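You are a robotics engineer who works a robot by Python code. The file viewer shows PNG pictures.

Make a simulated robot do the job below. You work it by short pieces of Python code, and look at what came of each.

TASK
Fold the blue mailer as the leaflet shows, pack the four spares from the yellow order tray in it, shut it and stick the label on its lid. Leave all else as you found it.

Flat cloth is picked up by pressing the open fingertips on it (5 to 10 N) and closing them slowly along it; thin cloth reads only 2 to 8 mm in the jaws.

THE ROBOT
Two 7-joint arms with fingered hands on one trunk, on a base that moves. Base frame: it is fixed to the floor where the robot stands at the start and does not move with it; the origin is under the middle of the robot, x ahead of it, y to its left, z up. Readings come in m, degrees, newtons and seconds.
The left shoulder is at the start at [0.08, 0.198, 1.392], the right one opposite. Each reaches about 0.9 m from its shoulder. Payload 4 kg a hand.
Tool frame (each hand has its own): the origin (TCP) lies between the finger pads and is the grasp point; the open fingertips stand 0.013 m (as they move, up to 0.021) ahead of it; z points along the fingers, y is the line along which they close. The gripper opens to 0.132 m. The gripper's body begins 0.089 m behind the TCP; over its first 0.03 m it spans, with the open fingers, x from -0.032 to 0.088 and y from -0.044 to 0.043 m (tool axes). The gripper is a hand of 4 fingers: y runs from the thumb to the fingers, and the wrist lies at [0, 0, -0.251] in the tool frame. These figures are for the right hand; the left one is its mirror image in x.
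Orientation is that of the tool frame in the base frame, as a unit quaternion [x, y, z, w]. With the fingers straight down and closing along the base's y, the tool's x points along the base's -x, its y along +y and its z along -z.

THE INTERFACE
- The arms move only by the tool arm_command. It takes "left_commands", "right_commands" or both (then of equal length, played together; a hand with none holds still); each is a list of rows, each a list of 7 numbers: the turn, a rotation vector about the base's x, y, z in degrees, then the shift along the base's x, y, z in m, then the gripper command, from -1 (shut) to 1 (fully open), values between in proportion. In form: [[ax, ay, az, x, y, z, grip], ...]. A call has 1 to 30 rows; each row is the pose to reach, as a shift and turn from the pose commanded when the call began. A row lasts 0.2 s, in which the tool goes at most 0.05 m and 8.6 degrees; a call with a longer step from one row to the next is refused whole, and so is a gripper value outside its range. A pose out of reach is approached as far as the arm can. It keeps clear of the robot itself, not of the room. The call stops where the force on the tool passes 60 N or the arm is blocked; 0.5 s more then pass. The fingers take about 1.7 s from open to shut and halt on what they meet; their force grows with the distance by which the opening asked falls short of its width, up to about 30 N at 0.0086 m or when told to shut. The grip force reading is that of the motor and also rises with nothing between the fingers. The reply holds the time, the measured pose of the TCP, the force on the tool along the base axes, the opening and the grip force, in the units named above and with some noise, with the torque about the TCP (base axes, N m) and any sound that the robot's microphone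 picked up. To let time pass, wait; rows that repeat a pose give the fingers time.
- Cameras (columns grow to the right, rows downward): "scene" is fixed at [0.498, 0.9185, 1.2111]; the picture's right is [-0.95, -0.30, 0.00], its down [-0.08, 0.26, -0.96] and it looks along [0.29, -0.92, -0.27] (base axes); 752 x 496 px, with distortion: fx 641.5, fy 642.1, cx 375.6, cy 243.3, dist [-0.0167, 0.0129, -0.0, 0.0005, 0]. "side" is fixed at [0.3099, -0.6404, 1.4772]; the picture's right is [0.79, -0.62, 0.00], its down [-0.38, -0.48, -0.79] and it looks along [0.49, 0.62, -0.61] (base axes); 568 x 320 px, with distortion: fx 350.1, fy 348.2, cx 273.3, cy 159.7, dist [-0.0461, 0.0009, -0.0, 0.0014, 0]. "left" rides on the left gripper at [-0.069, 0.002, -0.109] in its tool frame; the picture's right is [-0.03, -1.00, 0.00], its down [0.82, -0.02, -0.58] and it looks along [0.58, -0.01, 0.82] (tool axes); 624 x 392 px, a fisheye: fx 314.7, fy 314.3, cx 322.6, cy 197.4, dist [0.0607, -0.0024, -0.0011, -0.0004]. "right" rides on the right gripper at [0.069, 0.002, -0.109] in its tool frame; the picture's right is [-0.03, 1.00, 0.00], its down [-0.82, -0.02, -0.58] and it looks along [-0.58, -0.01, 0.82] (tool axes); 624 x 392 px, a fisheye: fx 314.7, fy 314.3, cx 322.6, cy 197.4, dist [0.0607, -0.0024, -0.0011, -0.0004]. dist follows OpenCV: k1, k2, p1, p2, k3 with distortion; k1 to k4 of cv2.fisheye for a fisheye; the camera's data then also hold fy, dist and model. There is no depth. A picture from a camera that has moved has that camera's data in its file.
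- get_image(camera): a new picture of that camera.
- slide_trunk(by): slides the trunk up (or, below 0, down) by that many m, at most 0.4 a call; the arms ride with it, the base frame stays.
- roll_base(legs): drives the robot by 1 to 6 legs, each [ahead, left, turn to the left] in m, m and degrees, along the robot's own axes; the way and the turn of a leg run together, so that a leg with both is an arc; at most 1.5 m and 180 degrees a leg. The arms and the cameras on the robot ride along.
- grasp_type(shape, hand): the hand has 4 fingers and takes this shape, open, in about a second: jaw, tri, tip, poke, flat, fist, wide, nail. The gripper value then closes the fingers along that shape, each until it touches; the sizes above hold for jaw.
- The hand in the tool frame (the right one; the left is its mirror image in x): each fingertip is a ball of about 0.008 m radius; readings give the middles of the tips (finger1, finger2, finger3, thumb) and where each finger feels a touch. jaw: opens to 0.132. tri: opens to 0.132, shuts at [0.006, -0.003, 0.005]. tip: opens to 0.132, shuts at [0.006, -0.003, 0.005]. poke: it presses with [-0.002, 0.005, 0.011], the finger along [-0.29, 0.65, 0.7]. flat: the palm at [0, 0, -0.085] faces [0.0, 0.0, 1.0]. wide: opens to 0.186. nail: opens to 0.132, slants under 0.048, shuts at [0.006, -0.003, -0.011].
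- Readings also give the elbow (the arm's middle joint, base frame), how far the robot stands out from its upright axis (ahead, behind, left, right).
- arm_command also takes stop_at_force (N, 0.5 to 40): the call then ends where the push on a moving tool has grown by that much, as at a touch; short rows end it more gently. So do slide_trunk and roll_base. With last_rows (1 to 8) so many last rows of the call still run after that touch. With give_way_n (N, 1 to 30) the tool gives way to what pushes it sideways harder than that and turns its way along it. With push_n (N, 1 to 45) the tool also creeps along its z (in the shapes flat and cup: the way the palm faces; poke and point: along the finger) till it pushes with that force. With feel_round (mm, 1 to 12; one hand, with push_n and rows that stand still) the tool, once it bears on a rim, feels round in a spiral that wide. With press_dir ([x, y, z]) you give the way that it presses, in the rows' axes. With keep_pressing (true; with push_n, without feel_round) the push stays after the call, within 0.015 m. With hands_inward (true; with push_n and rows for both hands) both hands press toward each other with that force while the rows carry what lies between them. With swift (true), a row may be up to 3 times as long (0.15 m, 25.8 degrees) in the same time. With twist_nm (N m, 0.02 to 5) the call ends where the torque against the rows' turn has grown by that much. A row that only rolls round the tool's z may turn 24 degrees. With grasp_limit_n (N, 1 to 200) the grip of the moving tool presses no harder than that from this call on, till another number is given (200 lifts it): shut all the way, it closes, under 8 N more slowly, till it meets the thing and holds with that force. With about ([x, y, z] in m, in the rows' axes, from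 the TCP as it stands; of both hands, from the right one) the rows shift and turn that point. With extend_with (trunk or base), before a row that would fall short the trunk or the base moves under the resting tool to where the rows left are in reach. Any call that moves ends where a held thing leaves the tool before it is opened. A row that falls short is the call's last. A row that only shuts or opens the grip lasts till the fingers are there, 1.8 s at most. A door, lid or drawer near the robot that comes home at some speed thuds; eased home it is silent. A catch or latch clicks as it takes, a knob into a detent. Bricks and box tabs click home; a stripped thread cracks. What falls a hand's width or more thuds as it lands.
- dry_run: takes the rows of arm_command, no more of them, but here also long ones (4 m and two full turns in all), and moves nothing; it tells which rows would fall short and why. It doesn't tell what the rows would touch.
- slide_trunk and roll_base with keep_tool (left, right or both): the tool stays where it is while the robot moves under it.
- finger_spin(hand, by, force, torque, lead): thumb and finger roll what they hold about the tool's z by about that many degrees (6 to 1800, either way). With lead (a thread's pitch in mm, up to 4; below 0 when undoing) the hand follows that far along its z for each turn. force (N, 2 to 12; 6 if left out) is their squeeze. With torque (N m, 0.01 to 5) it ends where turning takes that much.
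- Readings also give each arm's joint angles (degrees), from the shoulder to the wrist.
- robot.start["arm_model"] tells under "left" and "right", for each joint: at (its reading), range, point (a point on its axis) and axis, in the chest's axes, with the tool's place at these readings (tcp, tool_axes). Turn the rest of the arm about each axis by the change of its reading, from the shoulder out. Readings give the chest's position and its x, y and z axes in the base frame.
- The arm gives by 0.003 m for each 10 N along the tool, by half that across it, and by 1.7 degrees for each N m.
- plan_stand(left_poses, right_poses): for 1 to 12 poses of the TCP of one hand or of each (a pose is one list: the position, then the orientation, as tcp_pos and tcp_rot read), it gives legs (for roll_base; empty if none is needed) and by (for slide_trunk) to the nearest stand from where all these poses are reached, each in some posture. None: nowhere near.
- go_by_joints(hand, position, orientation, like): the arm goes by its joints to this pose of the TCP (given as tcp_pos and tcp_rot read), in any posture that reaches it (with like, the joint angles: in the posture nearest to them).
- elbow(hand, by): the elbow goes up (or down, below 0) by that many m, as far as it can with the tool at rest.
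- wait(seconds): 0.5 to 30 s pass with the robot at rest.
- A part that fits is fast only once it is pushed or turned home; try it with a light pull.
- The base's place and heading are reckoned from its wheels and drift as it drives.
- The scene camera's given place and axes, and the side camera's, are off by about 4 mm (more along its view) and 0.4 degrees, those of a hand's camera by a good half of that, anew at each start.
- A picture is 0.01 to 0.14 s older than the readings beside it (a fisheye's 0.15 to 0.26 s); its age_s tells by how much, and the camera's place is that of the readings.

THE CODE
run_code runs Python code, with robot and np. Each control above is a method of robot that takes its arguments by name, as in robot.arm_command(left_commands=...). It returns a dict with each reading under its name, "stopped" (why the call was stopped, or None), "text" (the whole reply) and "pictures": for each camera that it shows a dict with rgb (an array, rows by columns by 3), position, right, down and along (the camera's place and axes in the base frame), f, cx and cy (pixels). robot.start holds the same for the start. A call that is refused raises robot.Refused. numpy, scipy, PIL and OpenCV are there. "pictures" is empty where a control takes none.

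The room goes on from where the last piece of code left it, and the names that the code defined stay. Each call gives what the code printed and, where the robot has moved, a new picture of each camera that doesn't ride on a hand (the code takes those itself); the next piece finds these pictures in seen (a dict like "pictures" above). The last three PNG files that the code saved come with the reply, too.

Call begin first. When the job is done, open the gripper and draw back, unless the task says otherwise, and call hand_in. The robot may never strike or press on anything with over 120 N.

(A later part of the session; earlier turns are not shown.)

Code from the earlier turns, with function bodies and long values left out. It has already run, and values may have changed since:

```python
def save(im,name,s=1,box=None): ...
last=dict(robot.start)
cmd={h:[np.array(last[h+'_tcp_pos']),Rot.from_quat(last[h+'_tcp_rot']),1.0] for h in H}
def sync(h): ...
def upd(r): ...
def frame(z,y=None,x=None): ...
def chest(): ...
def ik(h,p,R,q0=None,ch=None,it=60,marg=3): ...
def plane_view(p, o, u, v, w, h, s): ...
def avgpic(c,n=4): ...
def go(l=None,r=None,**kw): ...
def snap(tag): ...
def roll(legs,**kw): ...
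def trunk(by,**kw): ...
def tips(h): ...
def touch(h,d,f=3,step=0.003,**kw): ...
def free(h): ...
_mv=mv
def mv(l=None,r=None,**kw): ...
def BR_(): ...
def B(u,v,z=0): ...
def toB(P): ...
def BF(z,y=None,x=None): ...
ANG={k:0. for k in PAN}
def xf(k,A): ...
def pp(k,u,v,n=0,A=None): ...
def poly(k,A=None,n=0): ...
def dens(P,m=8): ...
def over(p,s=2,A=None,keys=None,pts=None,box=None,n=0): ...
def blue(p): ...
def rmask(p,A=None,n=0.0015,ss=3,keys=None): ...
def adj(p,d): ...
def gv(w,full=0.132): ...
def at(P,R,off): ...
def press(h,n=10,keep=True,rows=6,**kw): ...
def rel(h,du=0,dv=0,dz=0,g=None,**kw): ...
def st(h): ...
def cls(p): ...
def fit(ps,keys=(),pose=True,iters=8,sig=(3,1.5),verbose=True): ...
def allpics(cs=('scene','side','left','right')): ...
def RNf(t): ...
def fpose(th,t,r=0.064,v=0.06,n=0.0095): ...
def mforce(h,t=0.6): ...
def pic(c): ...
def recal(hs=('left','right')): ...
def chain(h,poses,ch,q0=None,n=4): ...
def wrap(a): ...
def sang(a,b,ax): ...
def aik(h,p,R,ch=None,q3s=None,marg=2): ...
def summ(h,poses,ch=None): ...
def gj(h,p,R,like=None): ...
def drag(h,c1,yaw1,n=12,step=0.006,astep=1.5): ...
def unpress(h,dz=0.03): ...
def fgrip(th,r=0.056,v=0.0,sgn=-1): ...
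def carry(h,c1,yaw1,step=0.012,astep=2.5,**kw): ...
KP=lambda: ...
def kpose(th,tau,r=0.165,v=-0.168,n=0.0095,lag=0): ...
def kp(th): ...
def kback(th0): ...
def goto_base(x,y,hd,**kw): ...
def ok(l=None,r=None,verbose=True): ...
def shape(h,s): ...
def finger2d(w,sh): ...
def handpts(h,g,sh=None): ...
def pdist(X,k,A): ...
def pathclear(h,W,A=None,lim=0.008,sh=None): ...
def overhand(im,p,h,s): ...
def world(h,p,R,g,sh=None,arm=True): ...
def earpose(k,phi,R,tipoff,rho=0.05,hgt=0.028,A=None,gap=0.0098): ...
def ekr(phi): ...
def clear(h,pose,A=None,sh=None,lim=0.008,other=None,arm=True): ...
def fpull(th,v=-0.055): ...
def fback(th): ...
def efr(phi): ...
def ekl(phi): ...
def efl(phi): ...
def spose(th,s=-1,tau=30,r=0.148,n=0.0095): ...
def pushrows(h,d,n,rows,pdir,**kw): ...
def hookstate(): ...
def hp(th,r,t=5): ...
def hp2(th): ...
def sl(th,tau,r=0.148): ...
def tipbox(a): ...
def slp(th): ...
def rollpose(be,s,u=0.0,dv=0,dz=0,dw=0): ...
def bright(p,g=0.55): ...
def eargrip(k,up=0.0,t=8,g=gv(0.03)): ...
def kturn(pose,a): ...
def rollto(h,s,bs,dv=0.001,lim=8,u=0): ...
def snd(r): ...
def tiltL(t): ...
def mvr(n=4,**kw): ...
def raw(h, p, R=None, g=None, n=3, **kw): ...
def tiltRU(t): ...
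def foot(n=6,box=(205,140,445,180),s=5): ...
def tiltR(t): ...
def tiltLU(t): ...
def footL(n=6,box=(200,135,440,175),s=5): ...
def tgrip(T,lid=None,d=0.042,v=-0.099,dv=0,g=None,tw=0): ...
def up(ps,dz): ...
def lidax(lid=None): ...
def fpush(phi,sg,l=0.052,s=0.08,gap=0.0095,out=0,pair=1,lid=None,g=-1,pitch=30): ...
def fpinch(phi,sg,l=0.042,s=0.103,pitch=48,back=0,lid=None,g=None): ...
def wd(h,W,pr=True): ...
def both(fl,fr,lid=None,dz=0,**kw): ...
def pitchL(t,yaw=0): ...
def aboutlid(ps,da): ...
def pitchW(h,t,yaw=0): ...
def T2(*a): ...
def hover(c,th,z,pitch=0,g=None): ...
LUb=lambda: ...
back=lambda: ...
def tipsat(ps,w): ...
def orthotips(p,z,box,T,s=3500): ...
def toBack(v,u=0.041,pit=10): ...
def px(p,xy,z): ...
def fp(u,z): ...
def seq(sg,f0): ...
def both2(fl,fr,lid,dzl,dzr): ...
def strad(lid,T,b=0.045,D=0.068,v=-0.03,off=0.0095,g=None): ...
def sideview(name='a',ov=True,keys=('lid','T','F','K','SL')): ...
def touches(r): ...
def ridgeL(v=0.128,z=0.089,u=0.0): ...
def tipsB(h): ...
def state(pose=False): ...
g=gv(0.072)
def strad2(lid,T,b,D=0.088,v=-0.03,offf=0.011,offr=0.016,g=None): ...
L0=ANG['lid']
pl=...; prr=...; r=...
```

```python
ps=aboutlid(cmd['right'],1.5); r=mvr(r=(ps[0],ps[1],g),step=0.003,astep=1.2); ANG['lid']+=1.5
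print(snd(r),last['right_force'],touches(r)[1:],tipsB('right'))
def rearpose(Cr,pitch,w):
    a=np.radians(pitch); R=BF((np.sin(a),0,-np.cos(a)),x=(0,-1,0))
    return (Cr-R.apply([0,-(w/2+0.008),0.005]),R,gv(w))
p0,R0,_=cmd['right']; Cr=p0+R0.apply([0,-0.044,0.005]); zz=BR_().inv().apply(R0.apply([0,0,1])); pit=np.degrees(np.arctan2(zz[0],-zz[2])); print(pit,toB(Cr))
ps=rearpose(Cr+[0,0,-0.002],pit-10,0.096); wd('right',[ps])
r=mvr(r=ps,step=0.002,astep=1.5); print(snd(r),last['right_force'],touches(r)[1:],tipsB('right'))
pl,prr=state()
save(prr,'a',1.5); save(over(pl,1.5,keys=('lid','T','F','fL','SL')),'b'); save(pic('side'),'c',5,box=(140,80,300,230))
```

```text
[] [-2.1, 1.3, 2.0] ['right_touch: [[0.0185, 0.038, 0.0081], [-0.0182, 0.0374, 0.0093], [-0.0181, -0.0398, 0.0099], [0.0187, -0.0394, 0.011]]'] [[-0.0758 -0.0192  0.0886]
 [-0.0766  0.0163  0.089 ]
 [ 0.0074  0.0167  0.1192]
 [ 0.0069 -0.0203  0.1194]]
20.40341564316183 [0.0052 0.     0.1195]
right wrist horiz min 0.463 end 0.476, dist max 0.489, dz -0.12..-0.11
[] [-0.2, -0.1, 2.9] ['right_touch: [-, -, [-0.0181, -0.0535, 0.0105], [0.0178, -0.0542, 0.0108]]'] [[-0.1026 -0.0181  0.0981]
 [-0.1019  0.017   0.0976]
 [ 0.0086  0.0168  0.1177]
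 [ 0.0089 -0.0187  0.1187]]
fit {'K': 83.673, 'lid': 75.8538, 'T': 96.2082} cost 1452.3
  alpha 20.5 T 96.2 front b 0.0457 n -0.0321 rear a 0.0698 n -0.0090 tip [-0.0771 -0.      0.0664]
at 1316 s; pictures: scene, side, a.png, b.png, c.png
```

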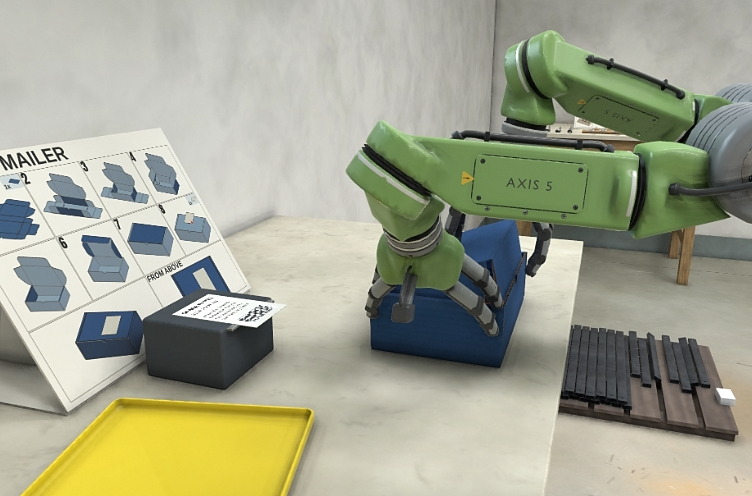

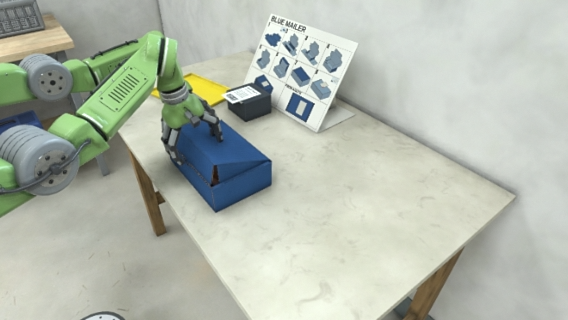

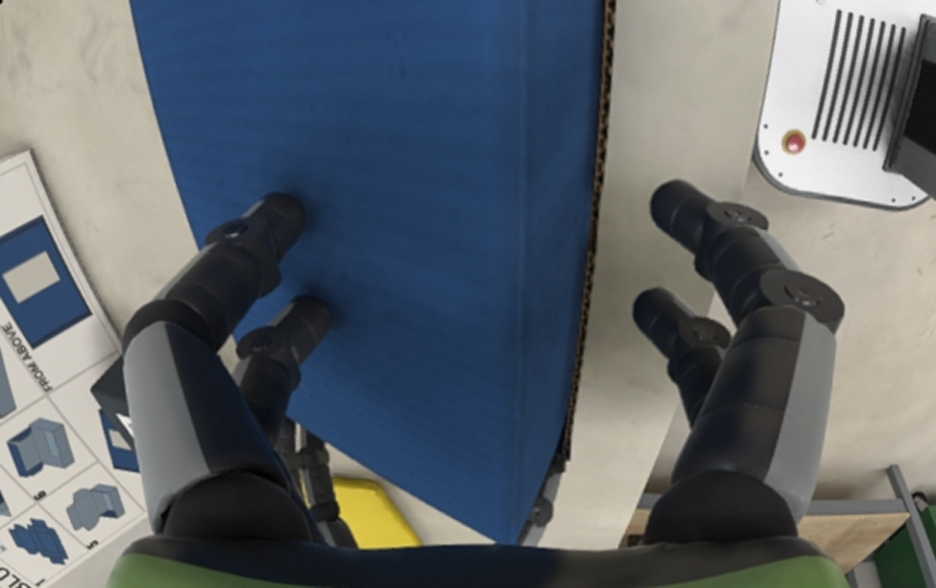

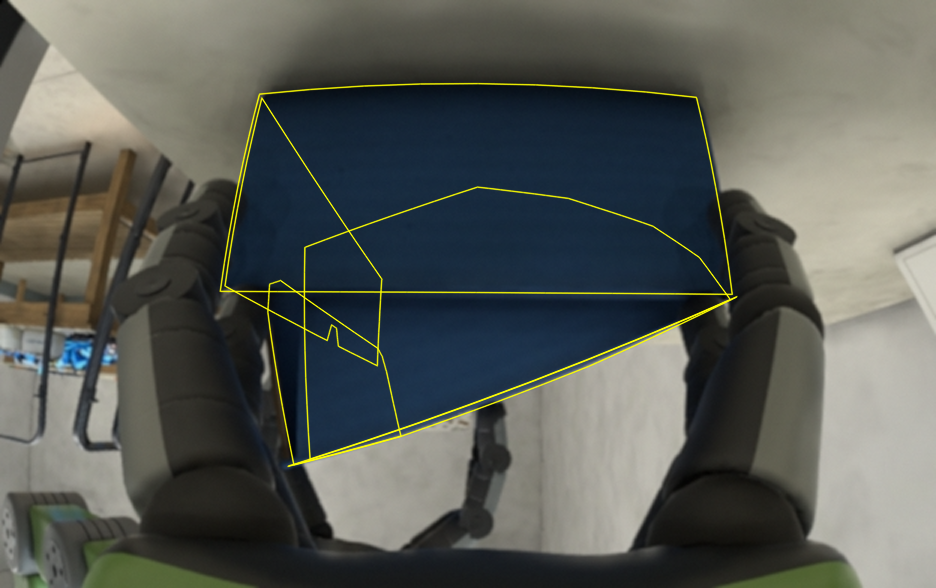

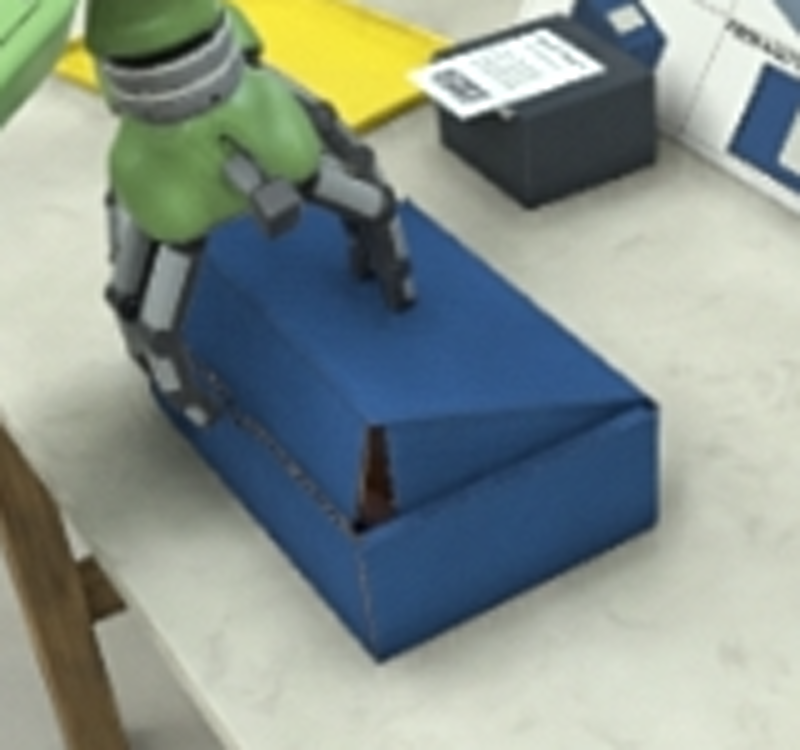

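```python
def lidpt(alpha,s,v=0.0,off=0.0095):
    A={**ANG,'lid':180-ANG['K']-alpha}; return pp('lid',0.16+s,v,-off,A)
for al,s in ((15,0.10),(10,0.11)):
    ps=rearpose(lidpt(al,s),10,0.096); wd('right',[ps])
    r=mvr(r=ps,step=0.003,astep=1.5); print(al,snd(r),last['right_force'],last['left_force'],touches(r)[1:])
    if r['stopped'] or np.linalg.norm(last['right_force'])>10: break
    ANG['lid']=180-ANG['K']-al
p0,R0,_=cmd['left']
r=_mv(l=(p0+[0,0,0.016],R0,1),step=0.003,quiet=True); sync('left')
r=go(l=(B(0,0.21,0.125),tiltLU(35),1),step=0.015)
pl=pic('left'); fit([pl],['K','lid'],pose=True)
save(pic('right'),'a',1.5); sideview('b'); save(pic('side'),'c',5,box=(140,80,300,230))
```

```text
right wrist horiz min 0.470 end 0.470, dist max 0.485, dz -0.12..-0.12
15 [] [2.2, 0.3, 2.4] [-1.9, 1.1, 18.0] ['right_touch: [-, -, [-0.0178, -0.0529, 0.0113], [0.0185, -0.053, 0.0115]]']
right wrist horiz min 0.459 end 0.459, dist max 0.474, dz -0.12..-0.12
10 [] [2.7, -0.2, 3.2] [-1.7, 0.4, 17.2] ['right_touch: [-, -, [-0.0174, -0.054, 0.0118], [0.0181, -0.0531, 0.0124]]']
t=1322.0 stop=None
  left p=[0.6584, 0.2508, 0.9744] F=[-0.6, -1.0, 0.2] w=0.1317 gf=0.2
  # right_touch: [-, -, [-0.018, -0.0542, 0.0122], [0.018, -0.0546, 0.012]]
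  # left joints allow a turn about the tool's z of: [60.0, -320.0]
  # stops so far: 2
fit {'x': 0.6503, 'y': 0.0443, 'yaw': -2.4708, 'K': 90.2787, 'lid': 77.4061} cost 271.4
at 1322 s; pictures: scene, side, a.png, b.png, c.png
```

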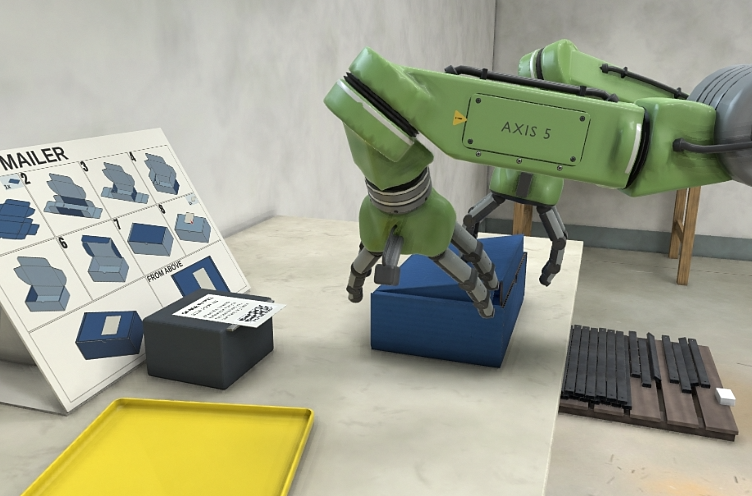

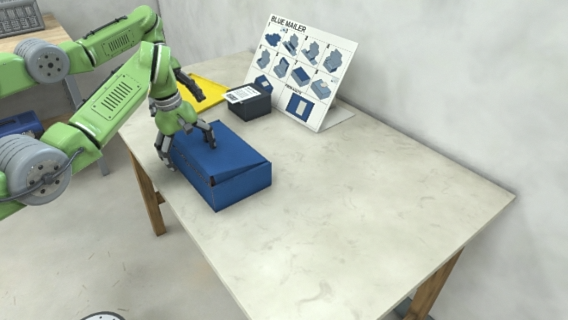

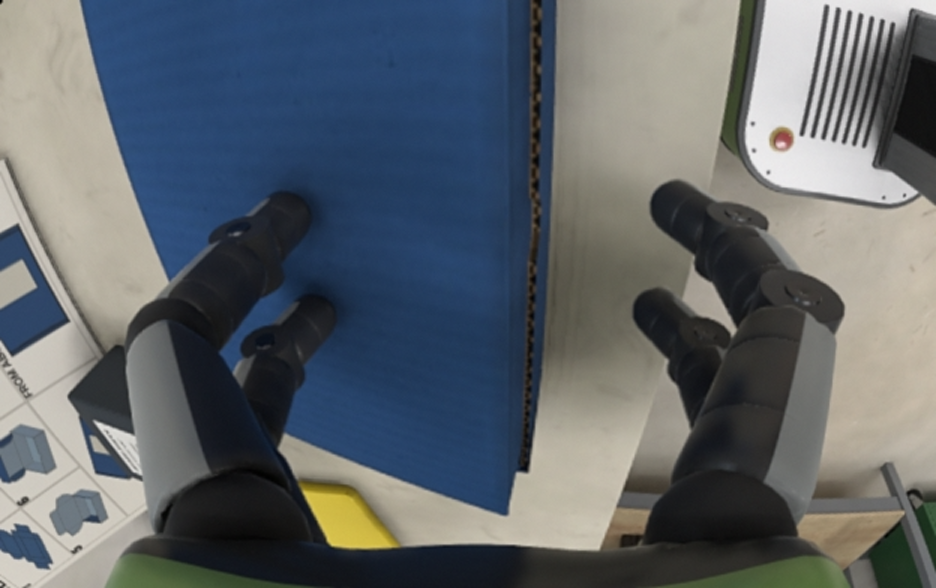

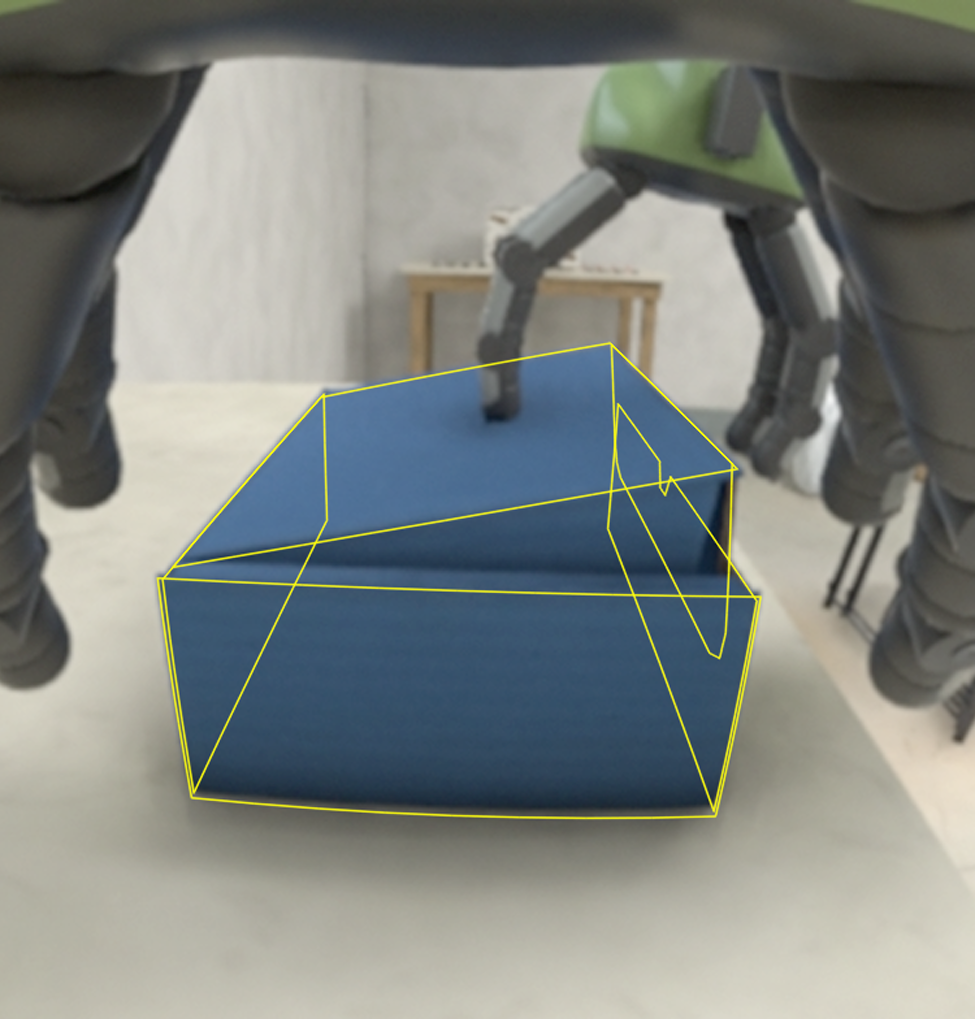

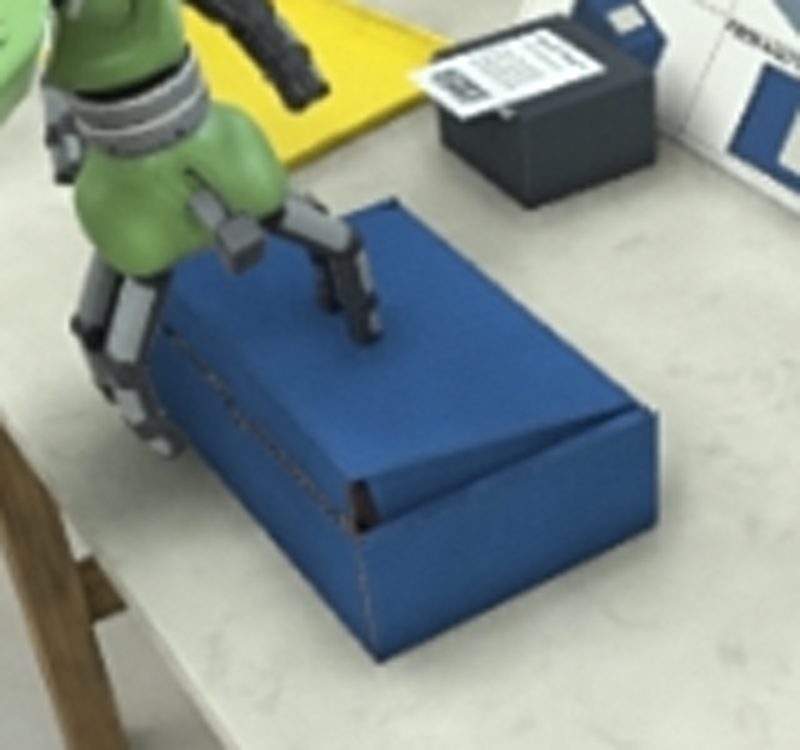

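```python
p0,R0,_=cmd['right']; Cr=p0+R0.apply([0,-0.056,0.005]); o,es,en,V=lidax(); s0=(Cr-o)@es; n0=(Cr-o)@en; print(s0,n0,tipsB('right'))
for al in (8,4,1.5,0,-1.0):
    ps=rearpose(lidpt(al,s0-0.001,v=toB(Cr)[1],off=0.0095),10,0.096)
    r=mvr(r=ps,step=0.002,astep=1.5); print(al,snd(r),last['right_force'],tipsB('right')[2:].mean(0))
    if r['stopped'] or np.linalg.norm(last['right_force'])>9: break
    ANG['lid']=180-ANG['K']-al
save(pic('right'),'a',1.5); sideview('b',ov=False); save(pic('side'),'c',5,box=(140,80,300,230))
```

```text
0.09982059560018093 -0.006858911194851714 [[-0.1202 -0.021   0.0862]
 [-0.1198  0.0141  0.0861]
 [-0.0099  0.0151  0.1058]
 [-0.0096 -0.0213  0.1058]]
8 [] [0.0, -1.0, 4.1] [-0.0094 -0.0029  0.1027]
4 [] [-0.4, -0.1, 3.0] [-0.0105 -0.0034  0.0951]
1.5 [] [1.0, -0.7, 3.9] [-0.0116 -0.0031  0.092 ]
0 [] [1.1, -0.8, 3.4] [-0.0123 -0.0026  0.0889]
-1.0 [] [0.9, 0.5, 2.2] [-0.0129 -0.0019  0.0857]
at 1327 s; pictures: scene, side, a.png, b.png, c.png
```

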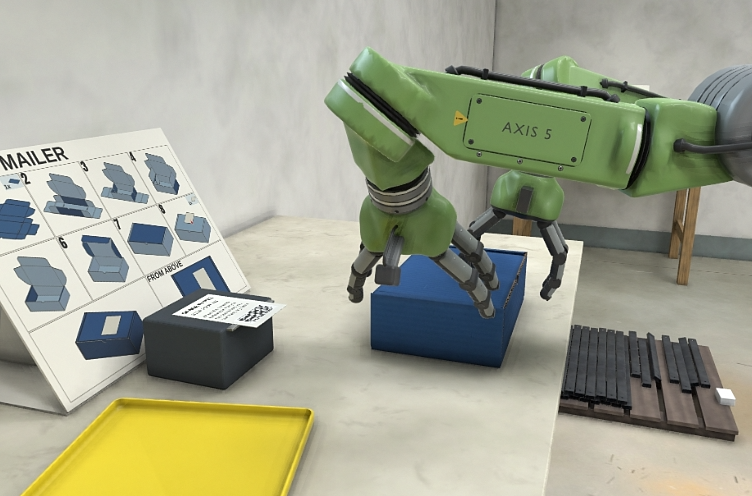

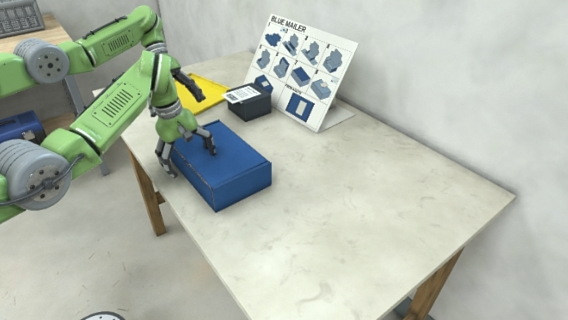

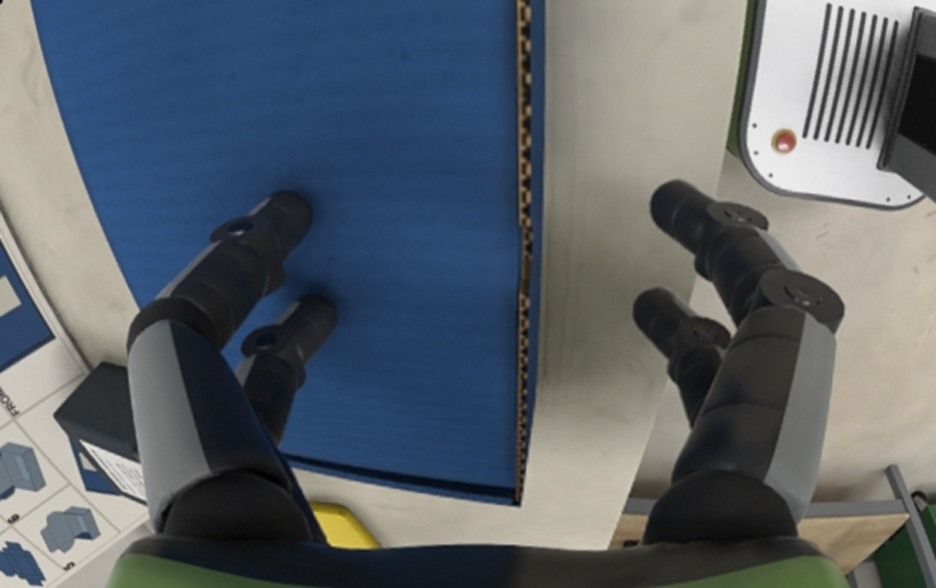

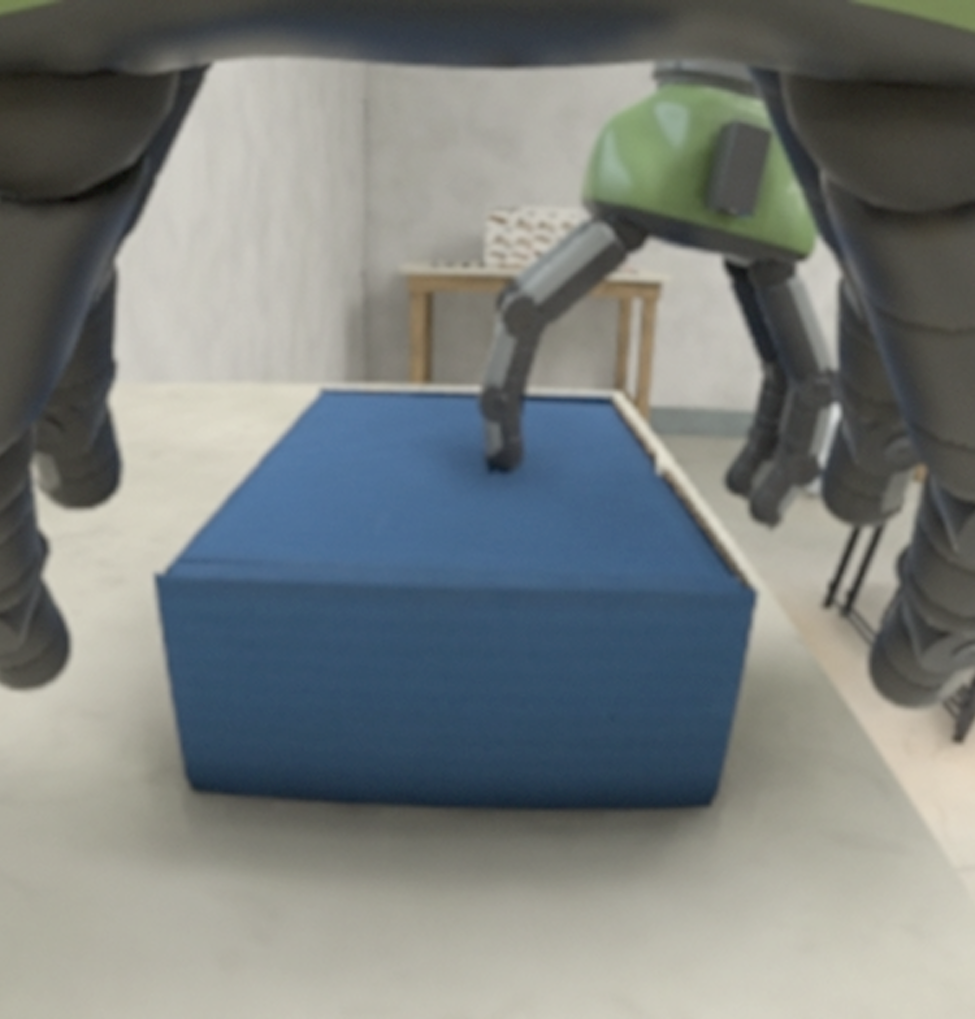

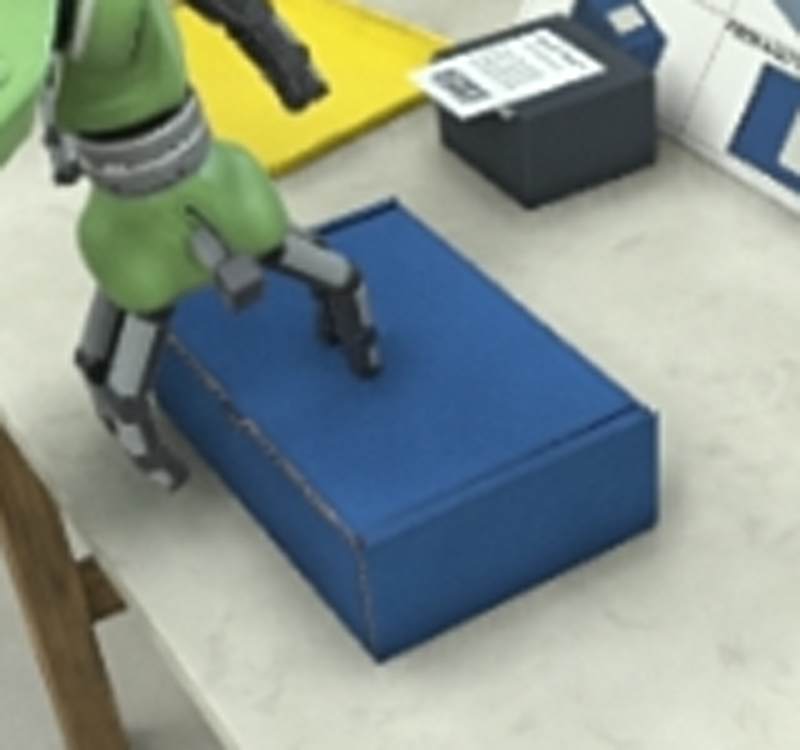

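```python
for i in range(4):
    r=raw('right',cmd['right'][0]+[0,0,-0.0012],n=3); print(snd(r),last['right_force'],tipsB('right')[2:].mean(0))
    if last['right_force'][2]>6.5: break
r=upd(robot.wait(seconds=2)); print(snd(r),last.get('right_mean force'))
sideview('a',ov=False)
r=_mv(r=(cmd['right'][0]+[0,0,0.012],),step=0.002,quiet=True); print(last['right_force'],touches(r))
r=_mv(r=(cmd['right'][0]+[0,0,0.04],),step=0.01,quiet=True); sync('right')
r=upd(robot.wait(seconds=3)); print(snd(r))
pl=sideview('b',ov=False); save(pic('side'),'c',5,box=(140,80,300,230))
```

```text
[] [-0.4, -0.5, 3.5] [-0.0124 -0.0022  0.0846]
[] [-2.9, -0.5, 6.0] [-0.0127 -0.0022  0.0844]
[] [-2.0, -0.8, 6.3] [-0.0132 -0.0027  0.0849]
[] [-3.7, -0.6, 8.6] [-0.0128 -0.0025  0.085 ]
[] [-4.12, -0.18, 8.55]
[-0.1, -0.4, -0.5] []
[]
at 1338 s; pictures: scene, side, a.png, b.png, c.png
```

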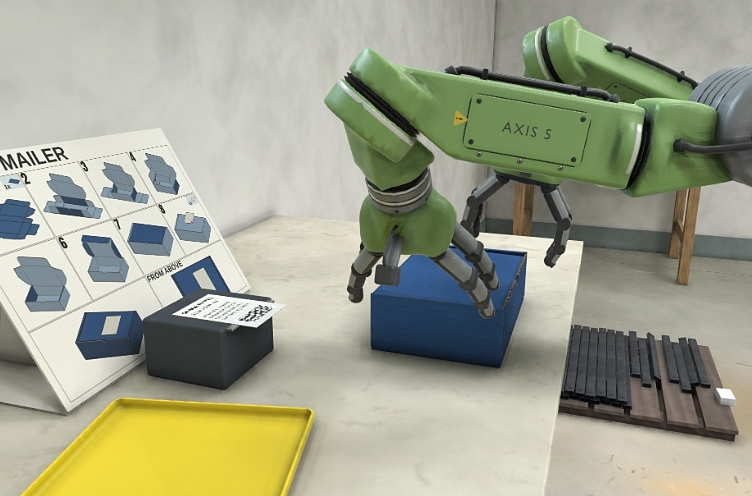

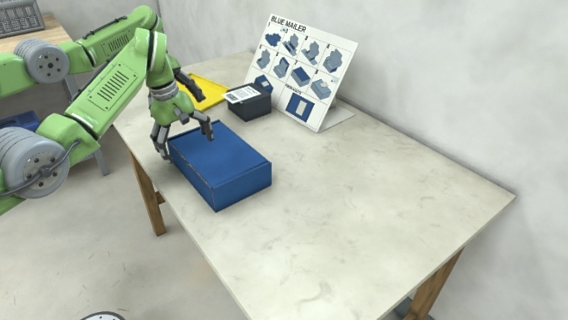

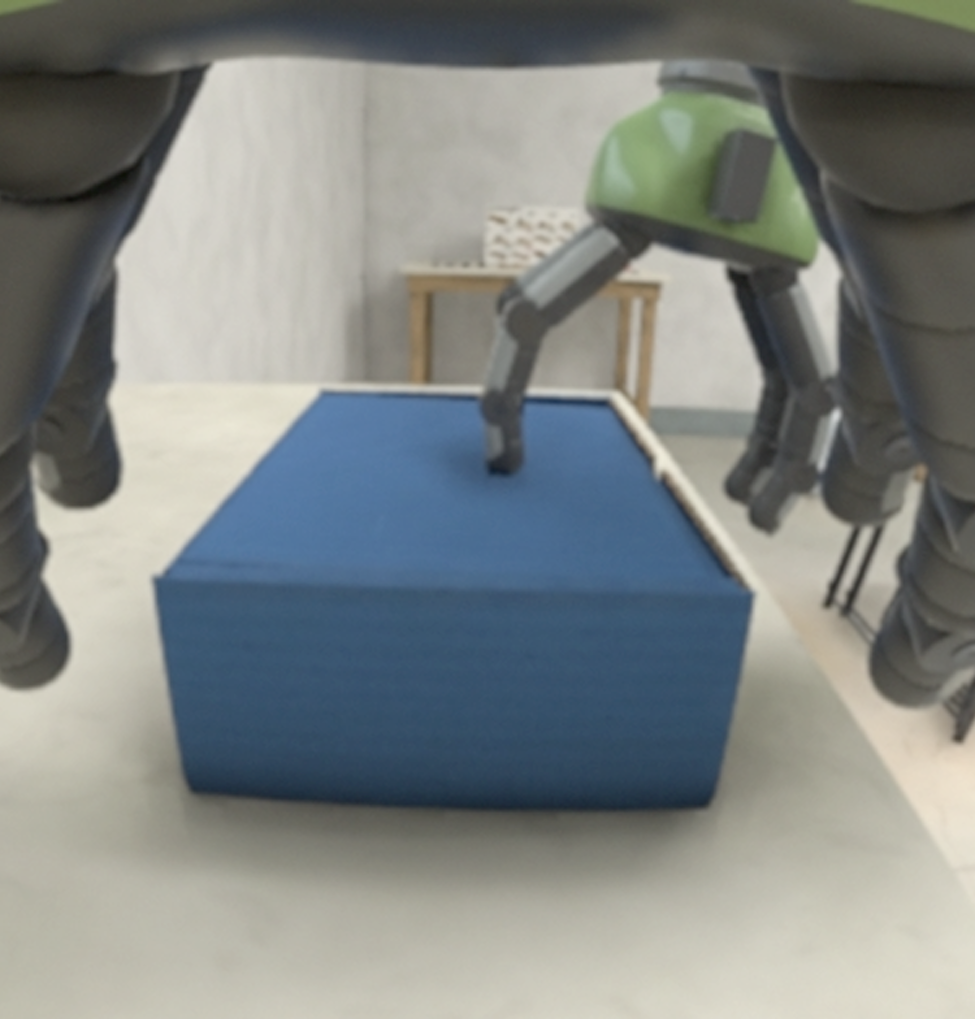

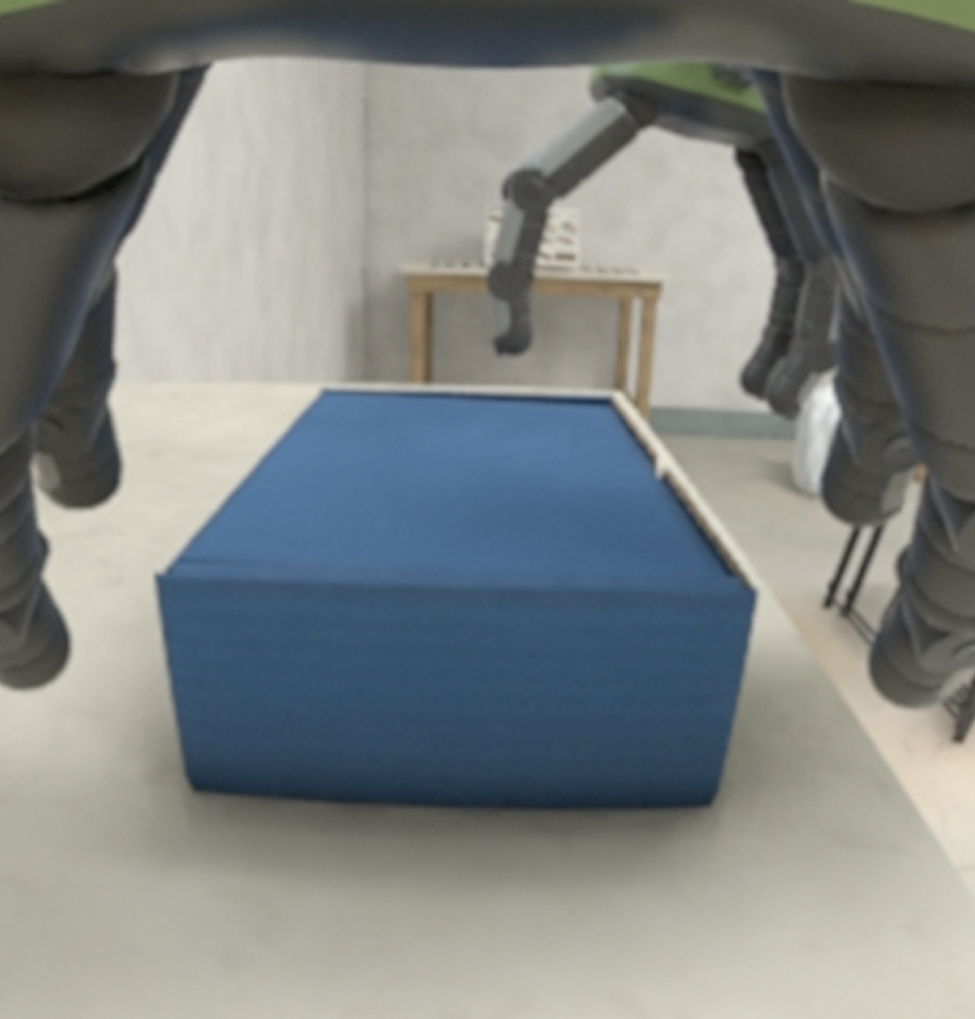

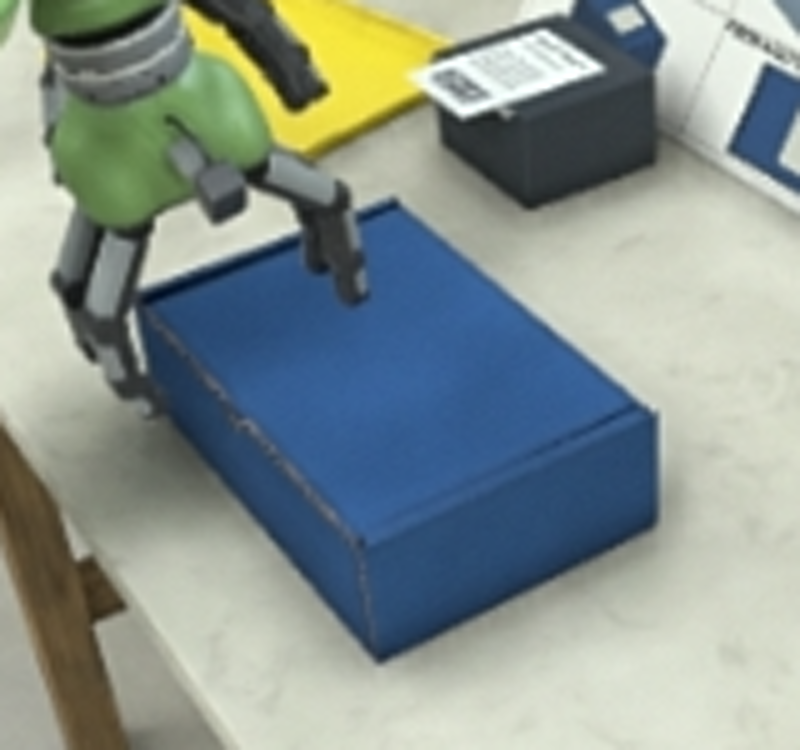

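```python
ANG.update(K=90,lid=91,T=89,fL=90,fR=90)
Wr=[(B(-0.05,-0.08,0.19),cmd['right'][1],1),(B(-0.03,-0.22,0.22),BF((0.25,0,-0.97),x=(0,-1,0)),1)]
Wl=[(np.array([0.66,0.27,1.05]),BF((0.2,-0.25,-0.95),y=(-0.98,0,-0.2)),1)]
wd('right',Wr); wd('left',Wl)
r=go(r=Wr,step=0.02); pr=pic('right'); r=go(l=Wl,step=0.02); pl=pic('left')
fit([pr,pl],[],pose=True)
r=goto_base(0.19,0.075,-2.5)
pl=pic('left'); save(pl,'a',2); save(over(pr,1.5,keys=('lid','F','SL','SR','K')),'b')
```

```text
right wrist horiz min 0.432 end 0.432, dist max 0.461, dz -0.08..-0.01
left wrist horiz min 0.483 end 0.483, dist max 0.542, dz -0.11..-0.03
t=1341.6 stop=None
  right p=[0.6112, -0.1739, 1.0717] F=[-0.3, -0.3, 0.1] w=0.1299 gf=0.1
  # right joints allow a turn about the tool's z of: [300.0, -60.0]
  # stops so far: 2
t=1343.4 stop=None
  left p=[0.6602, 0.2712, 1.0494] F=[0.1, -0.9, 0.7] w=0.1317 gf=0.2
  # left joints allow a turn about the tool's z of: [60.0, -320.0]
  # stops so far: 2
fit {'x': 0.6533, 'y': 0.0388, 'yaw': -1.8172} cost 811.5
t=1345.6 stop=None
  left p=[0.8096, 0.2753, 1.0487] F=[-0.1, 0.9, 0.1] w=0.1317 gf=0.1
  right p=[0.7604, -0.1699, 1.0691] F=[0.1, -1.2, 0.4] w=0.1299 gf=0.1
  # stops so far: 2
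[0.192, 0.0702, -2.6] [0.1977, 0.0712, 1.3204]
at 1346 s; pictures: scene, side, a.png, b.png
```

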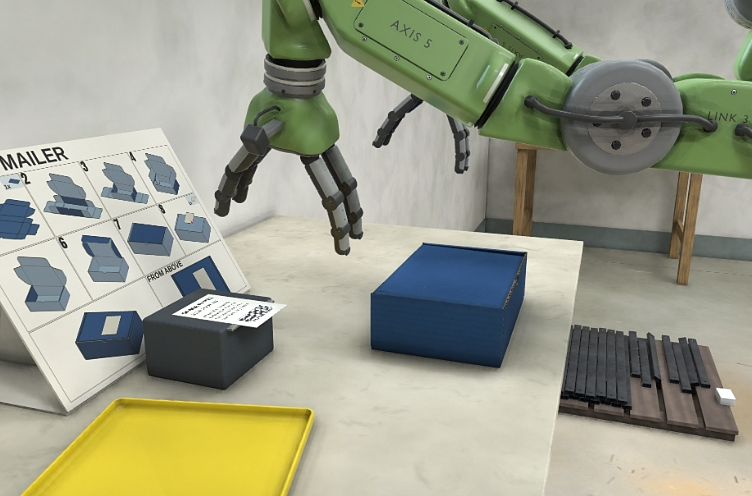

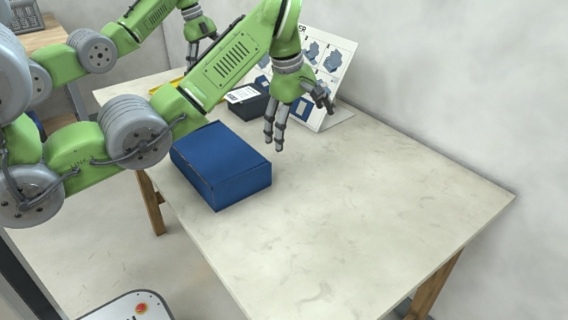

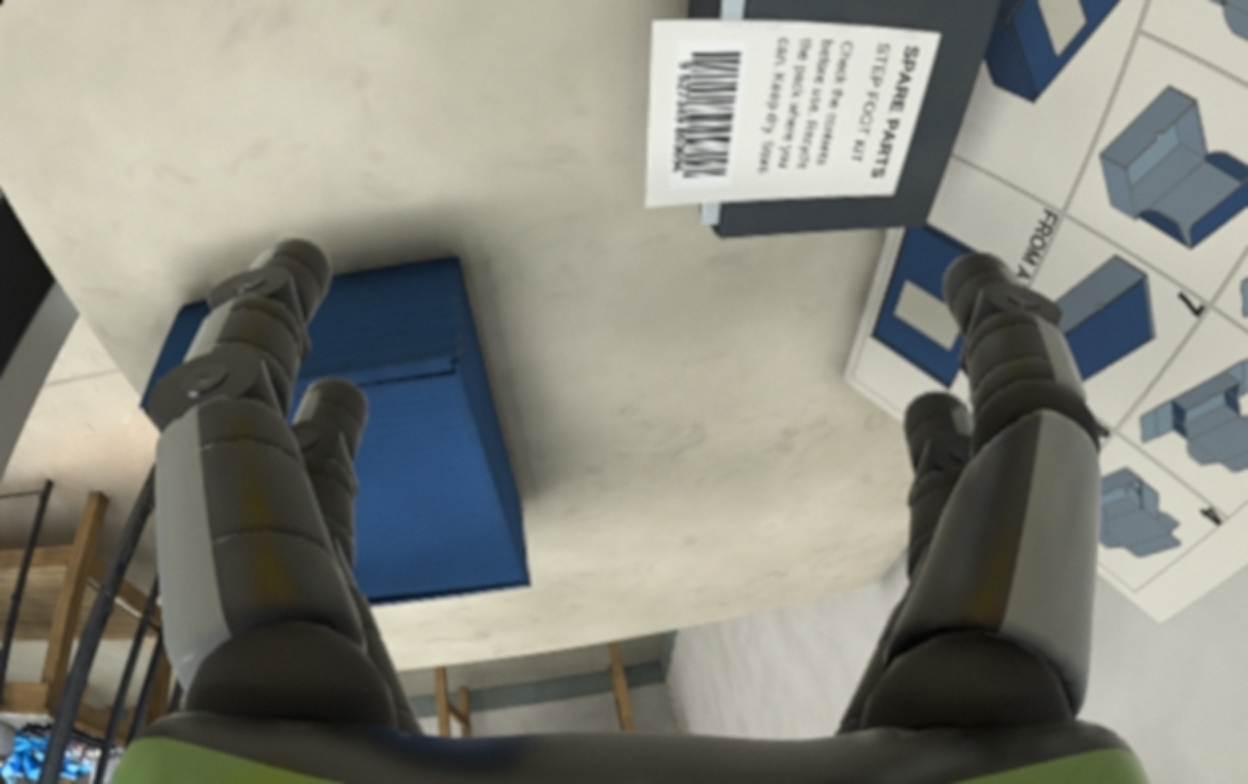

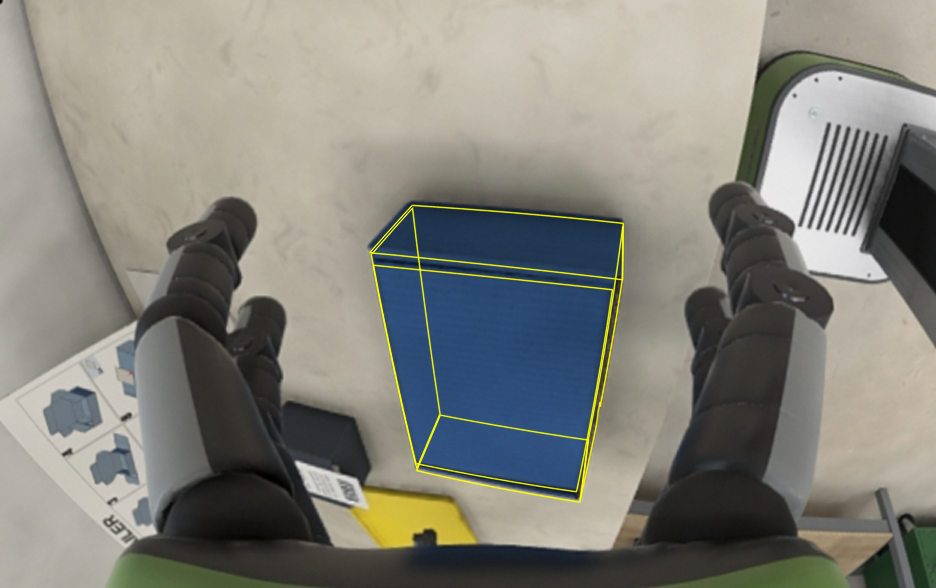

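```python
LP=[pl]
for P_,R_ in ((np.array([0.85,0.33,1.03]),BF((0.2,0.05,-0.98),y=(-0.98,0,-0.2))),(np.array([0.83,0.39,0.97]),BF((0.3,-0.3,-0.9),y=(-0.95,0,-0.3)))):
    wd('left',[(P_,R_,1)]); r=go(l=(P_,R_,1),step=0.015,quiet=True); upd(robot.wait(seconds=0.6)); LP.append(avgpic('left'))
save(LP[1],'a',2); save(LP[2],'b',2); save(avgpic('scene'),'c',5,box=(130,270,310,400))
```

```text
left wrist horiz min 0.493 end 0.519, dist max 0.521, dz -0.04..-0.03
left wrist horiz min 0.510 end 0.515, dist max 0.529, dz -0.12..-0.06
at 1350 s; pictures: scene, side, a.png, b.png, c.png
```

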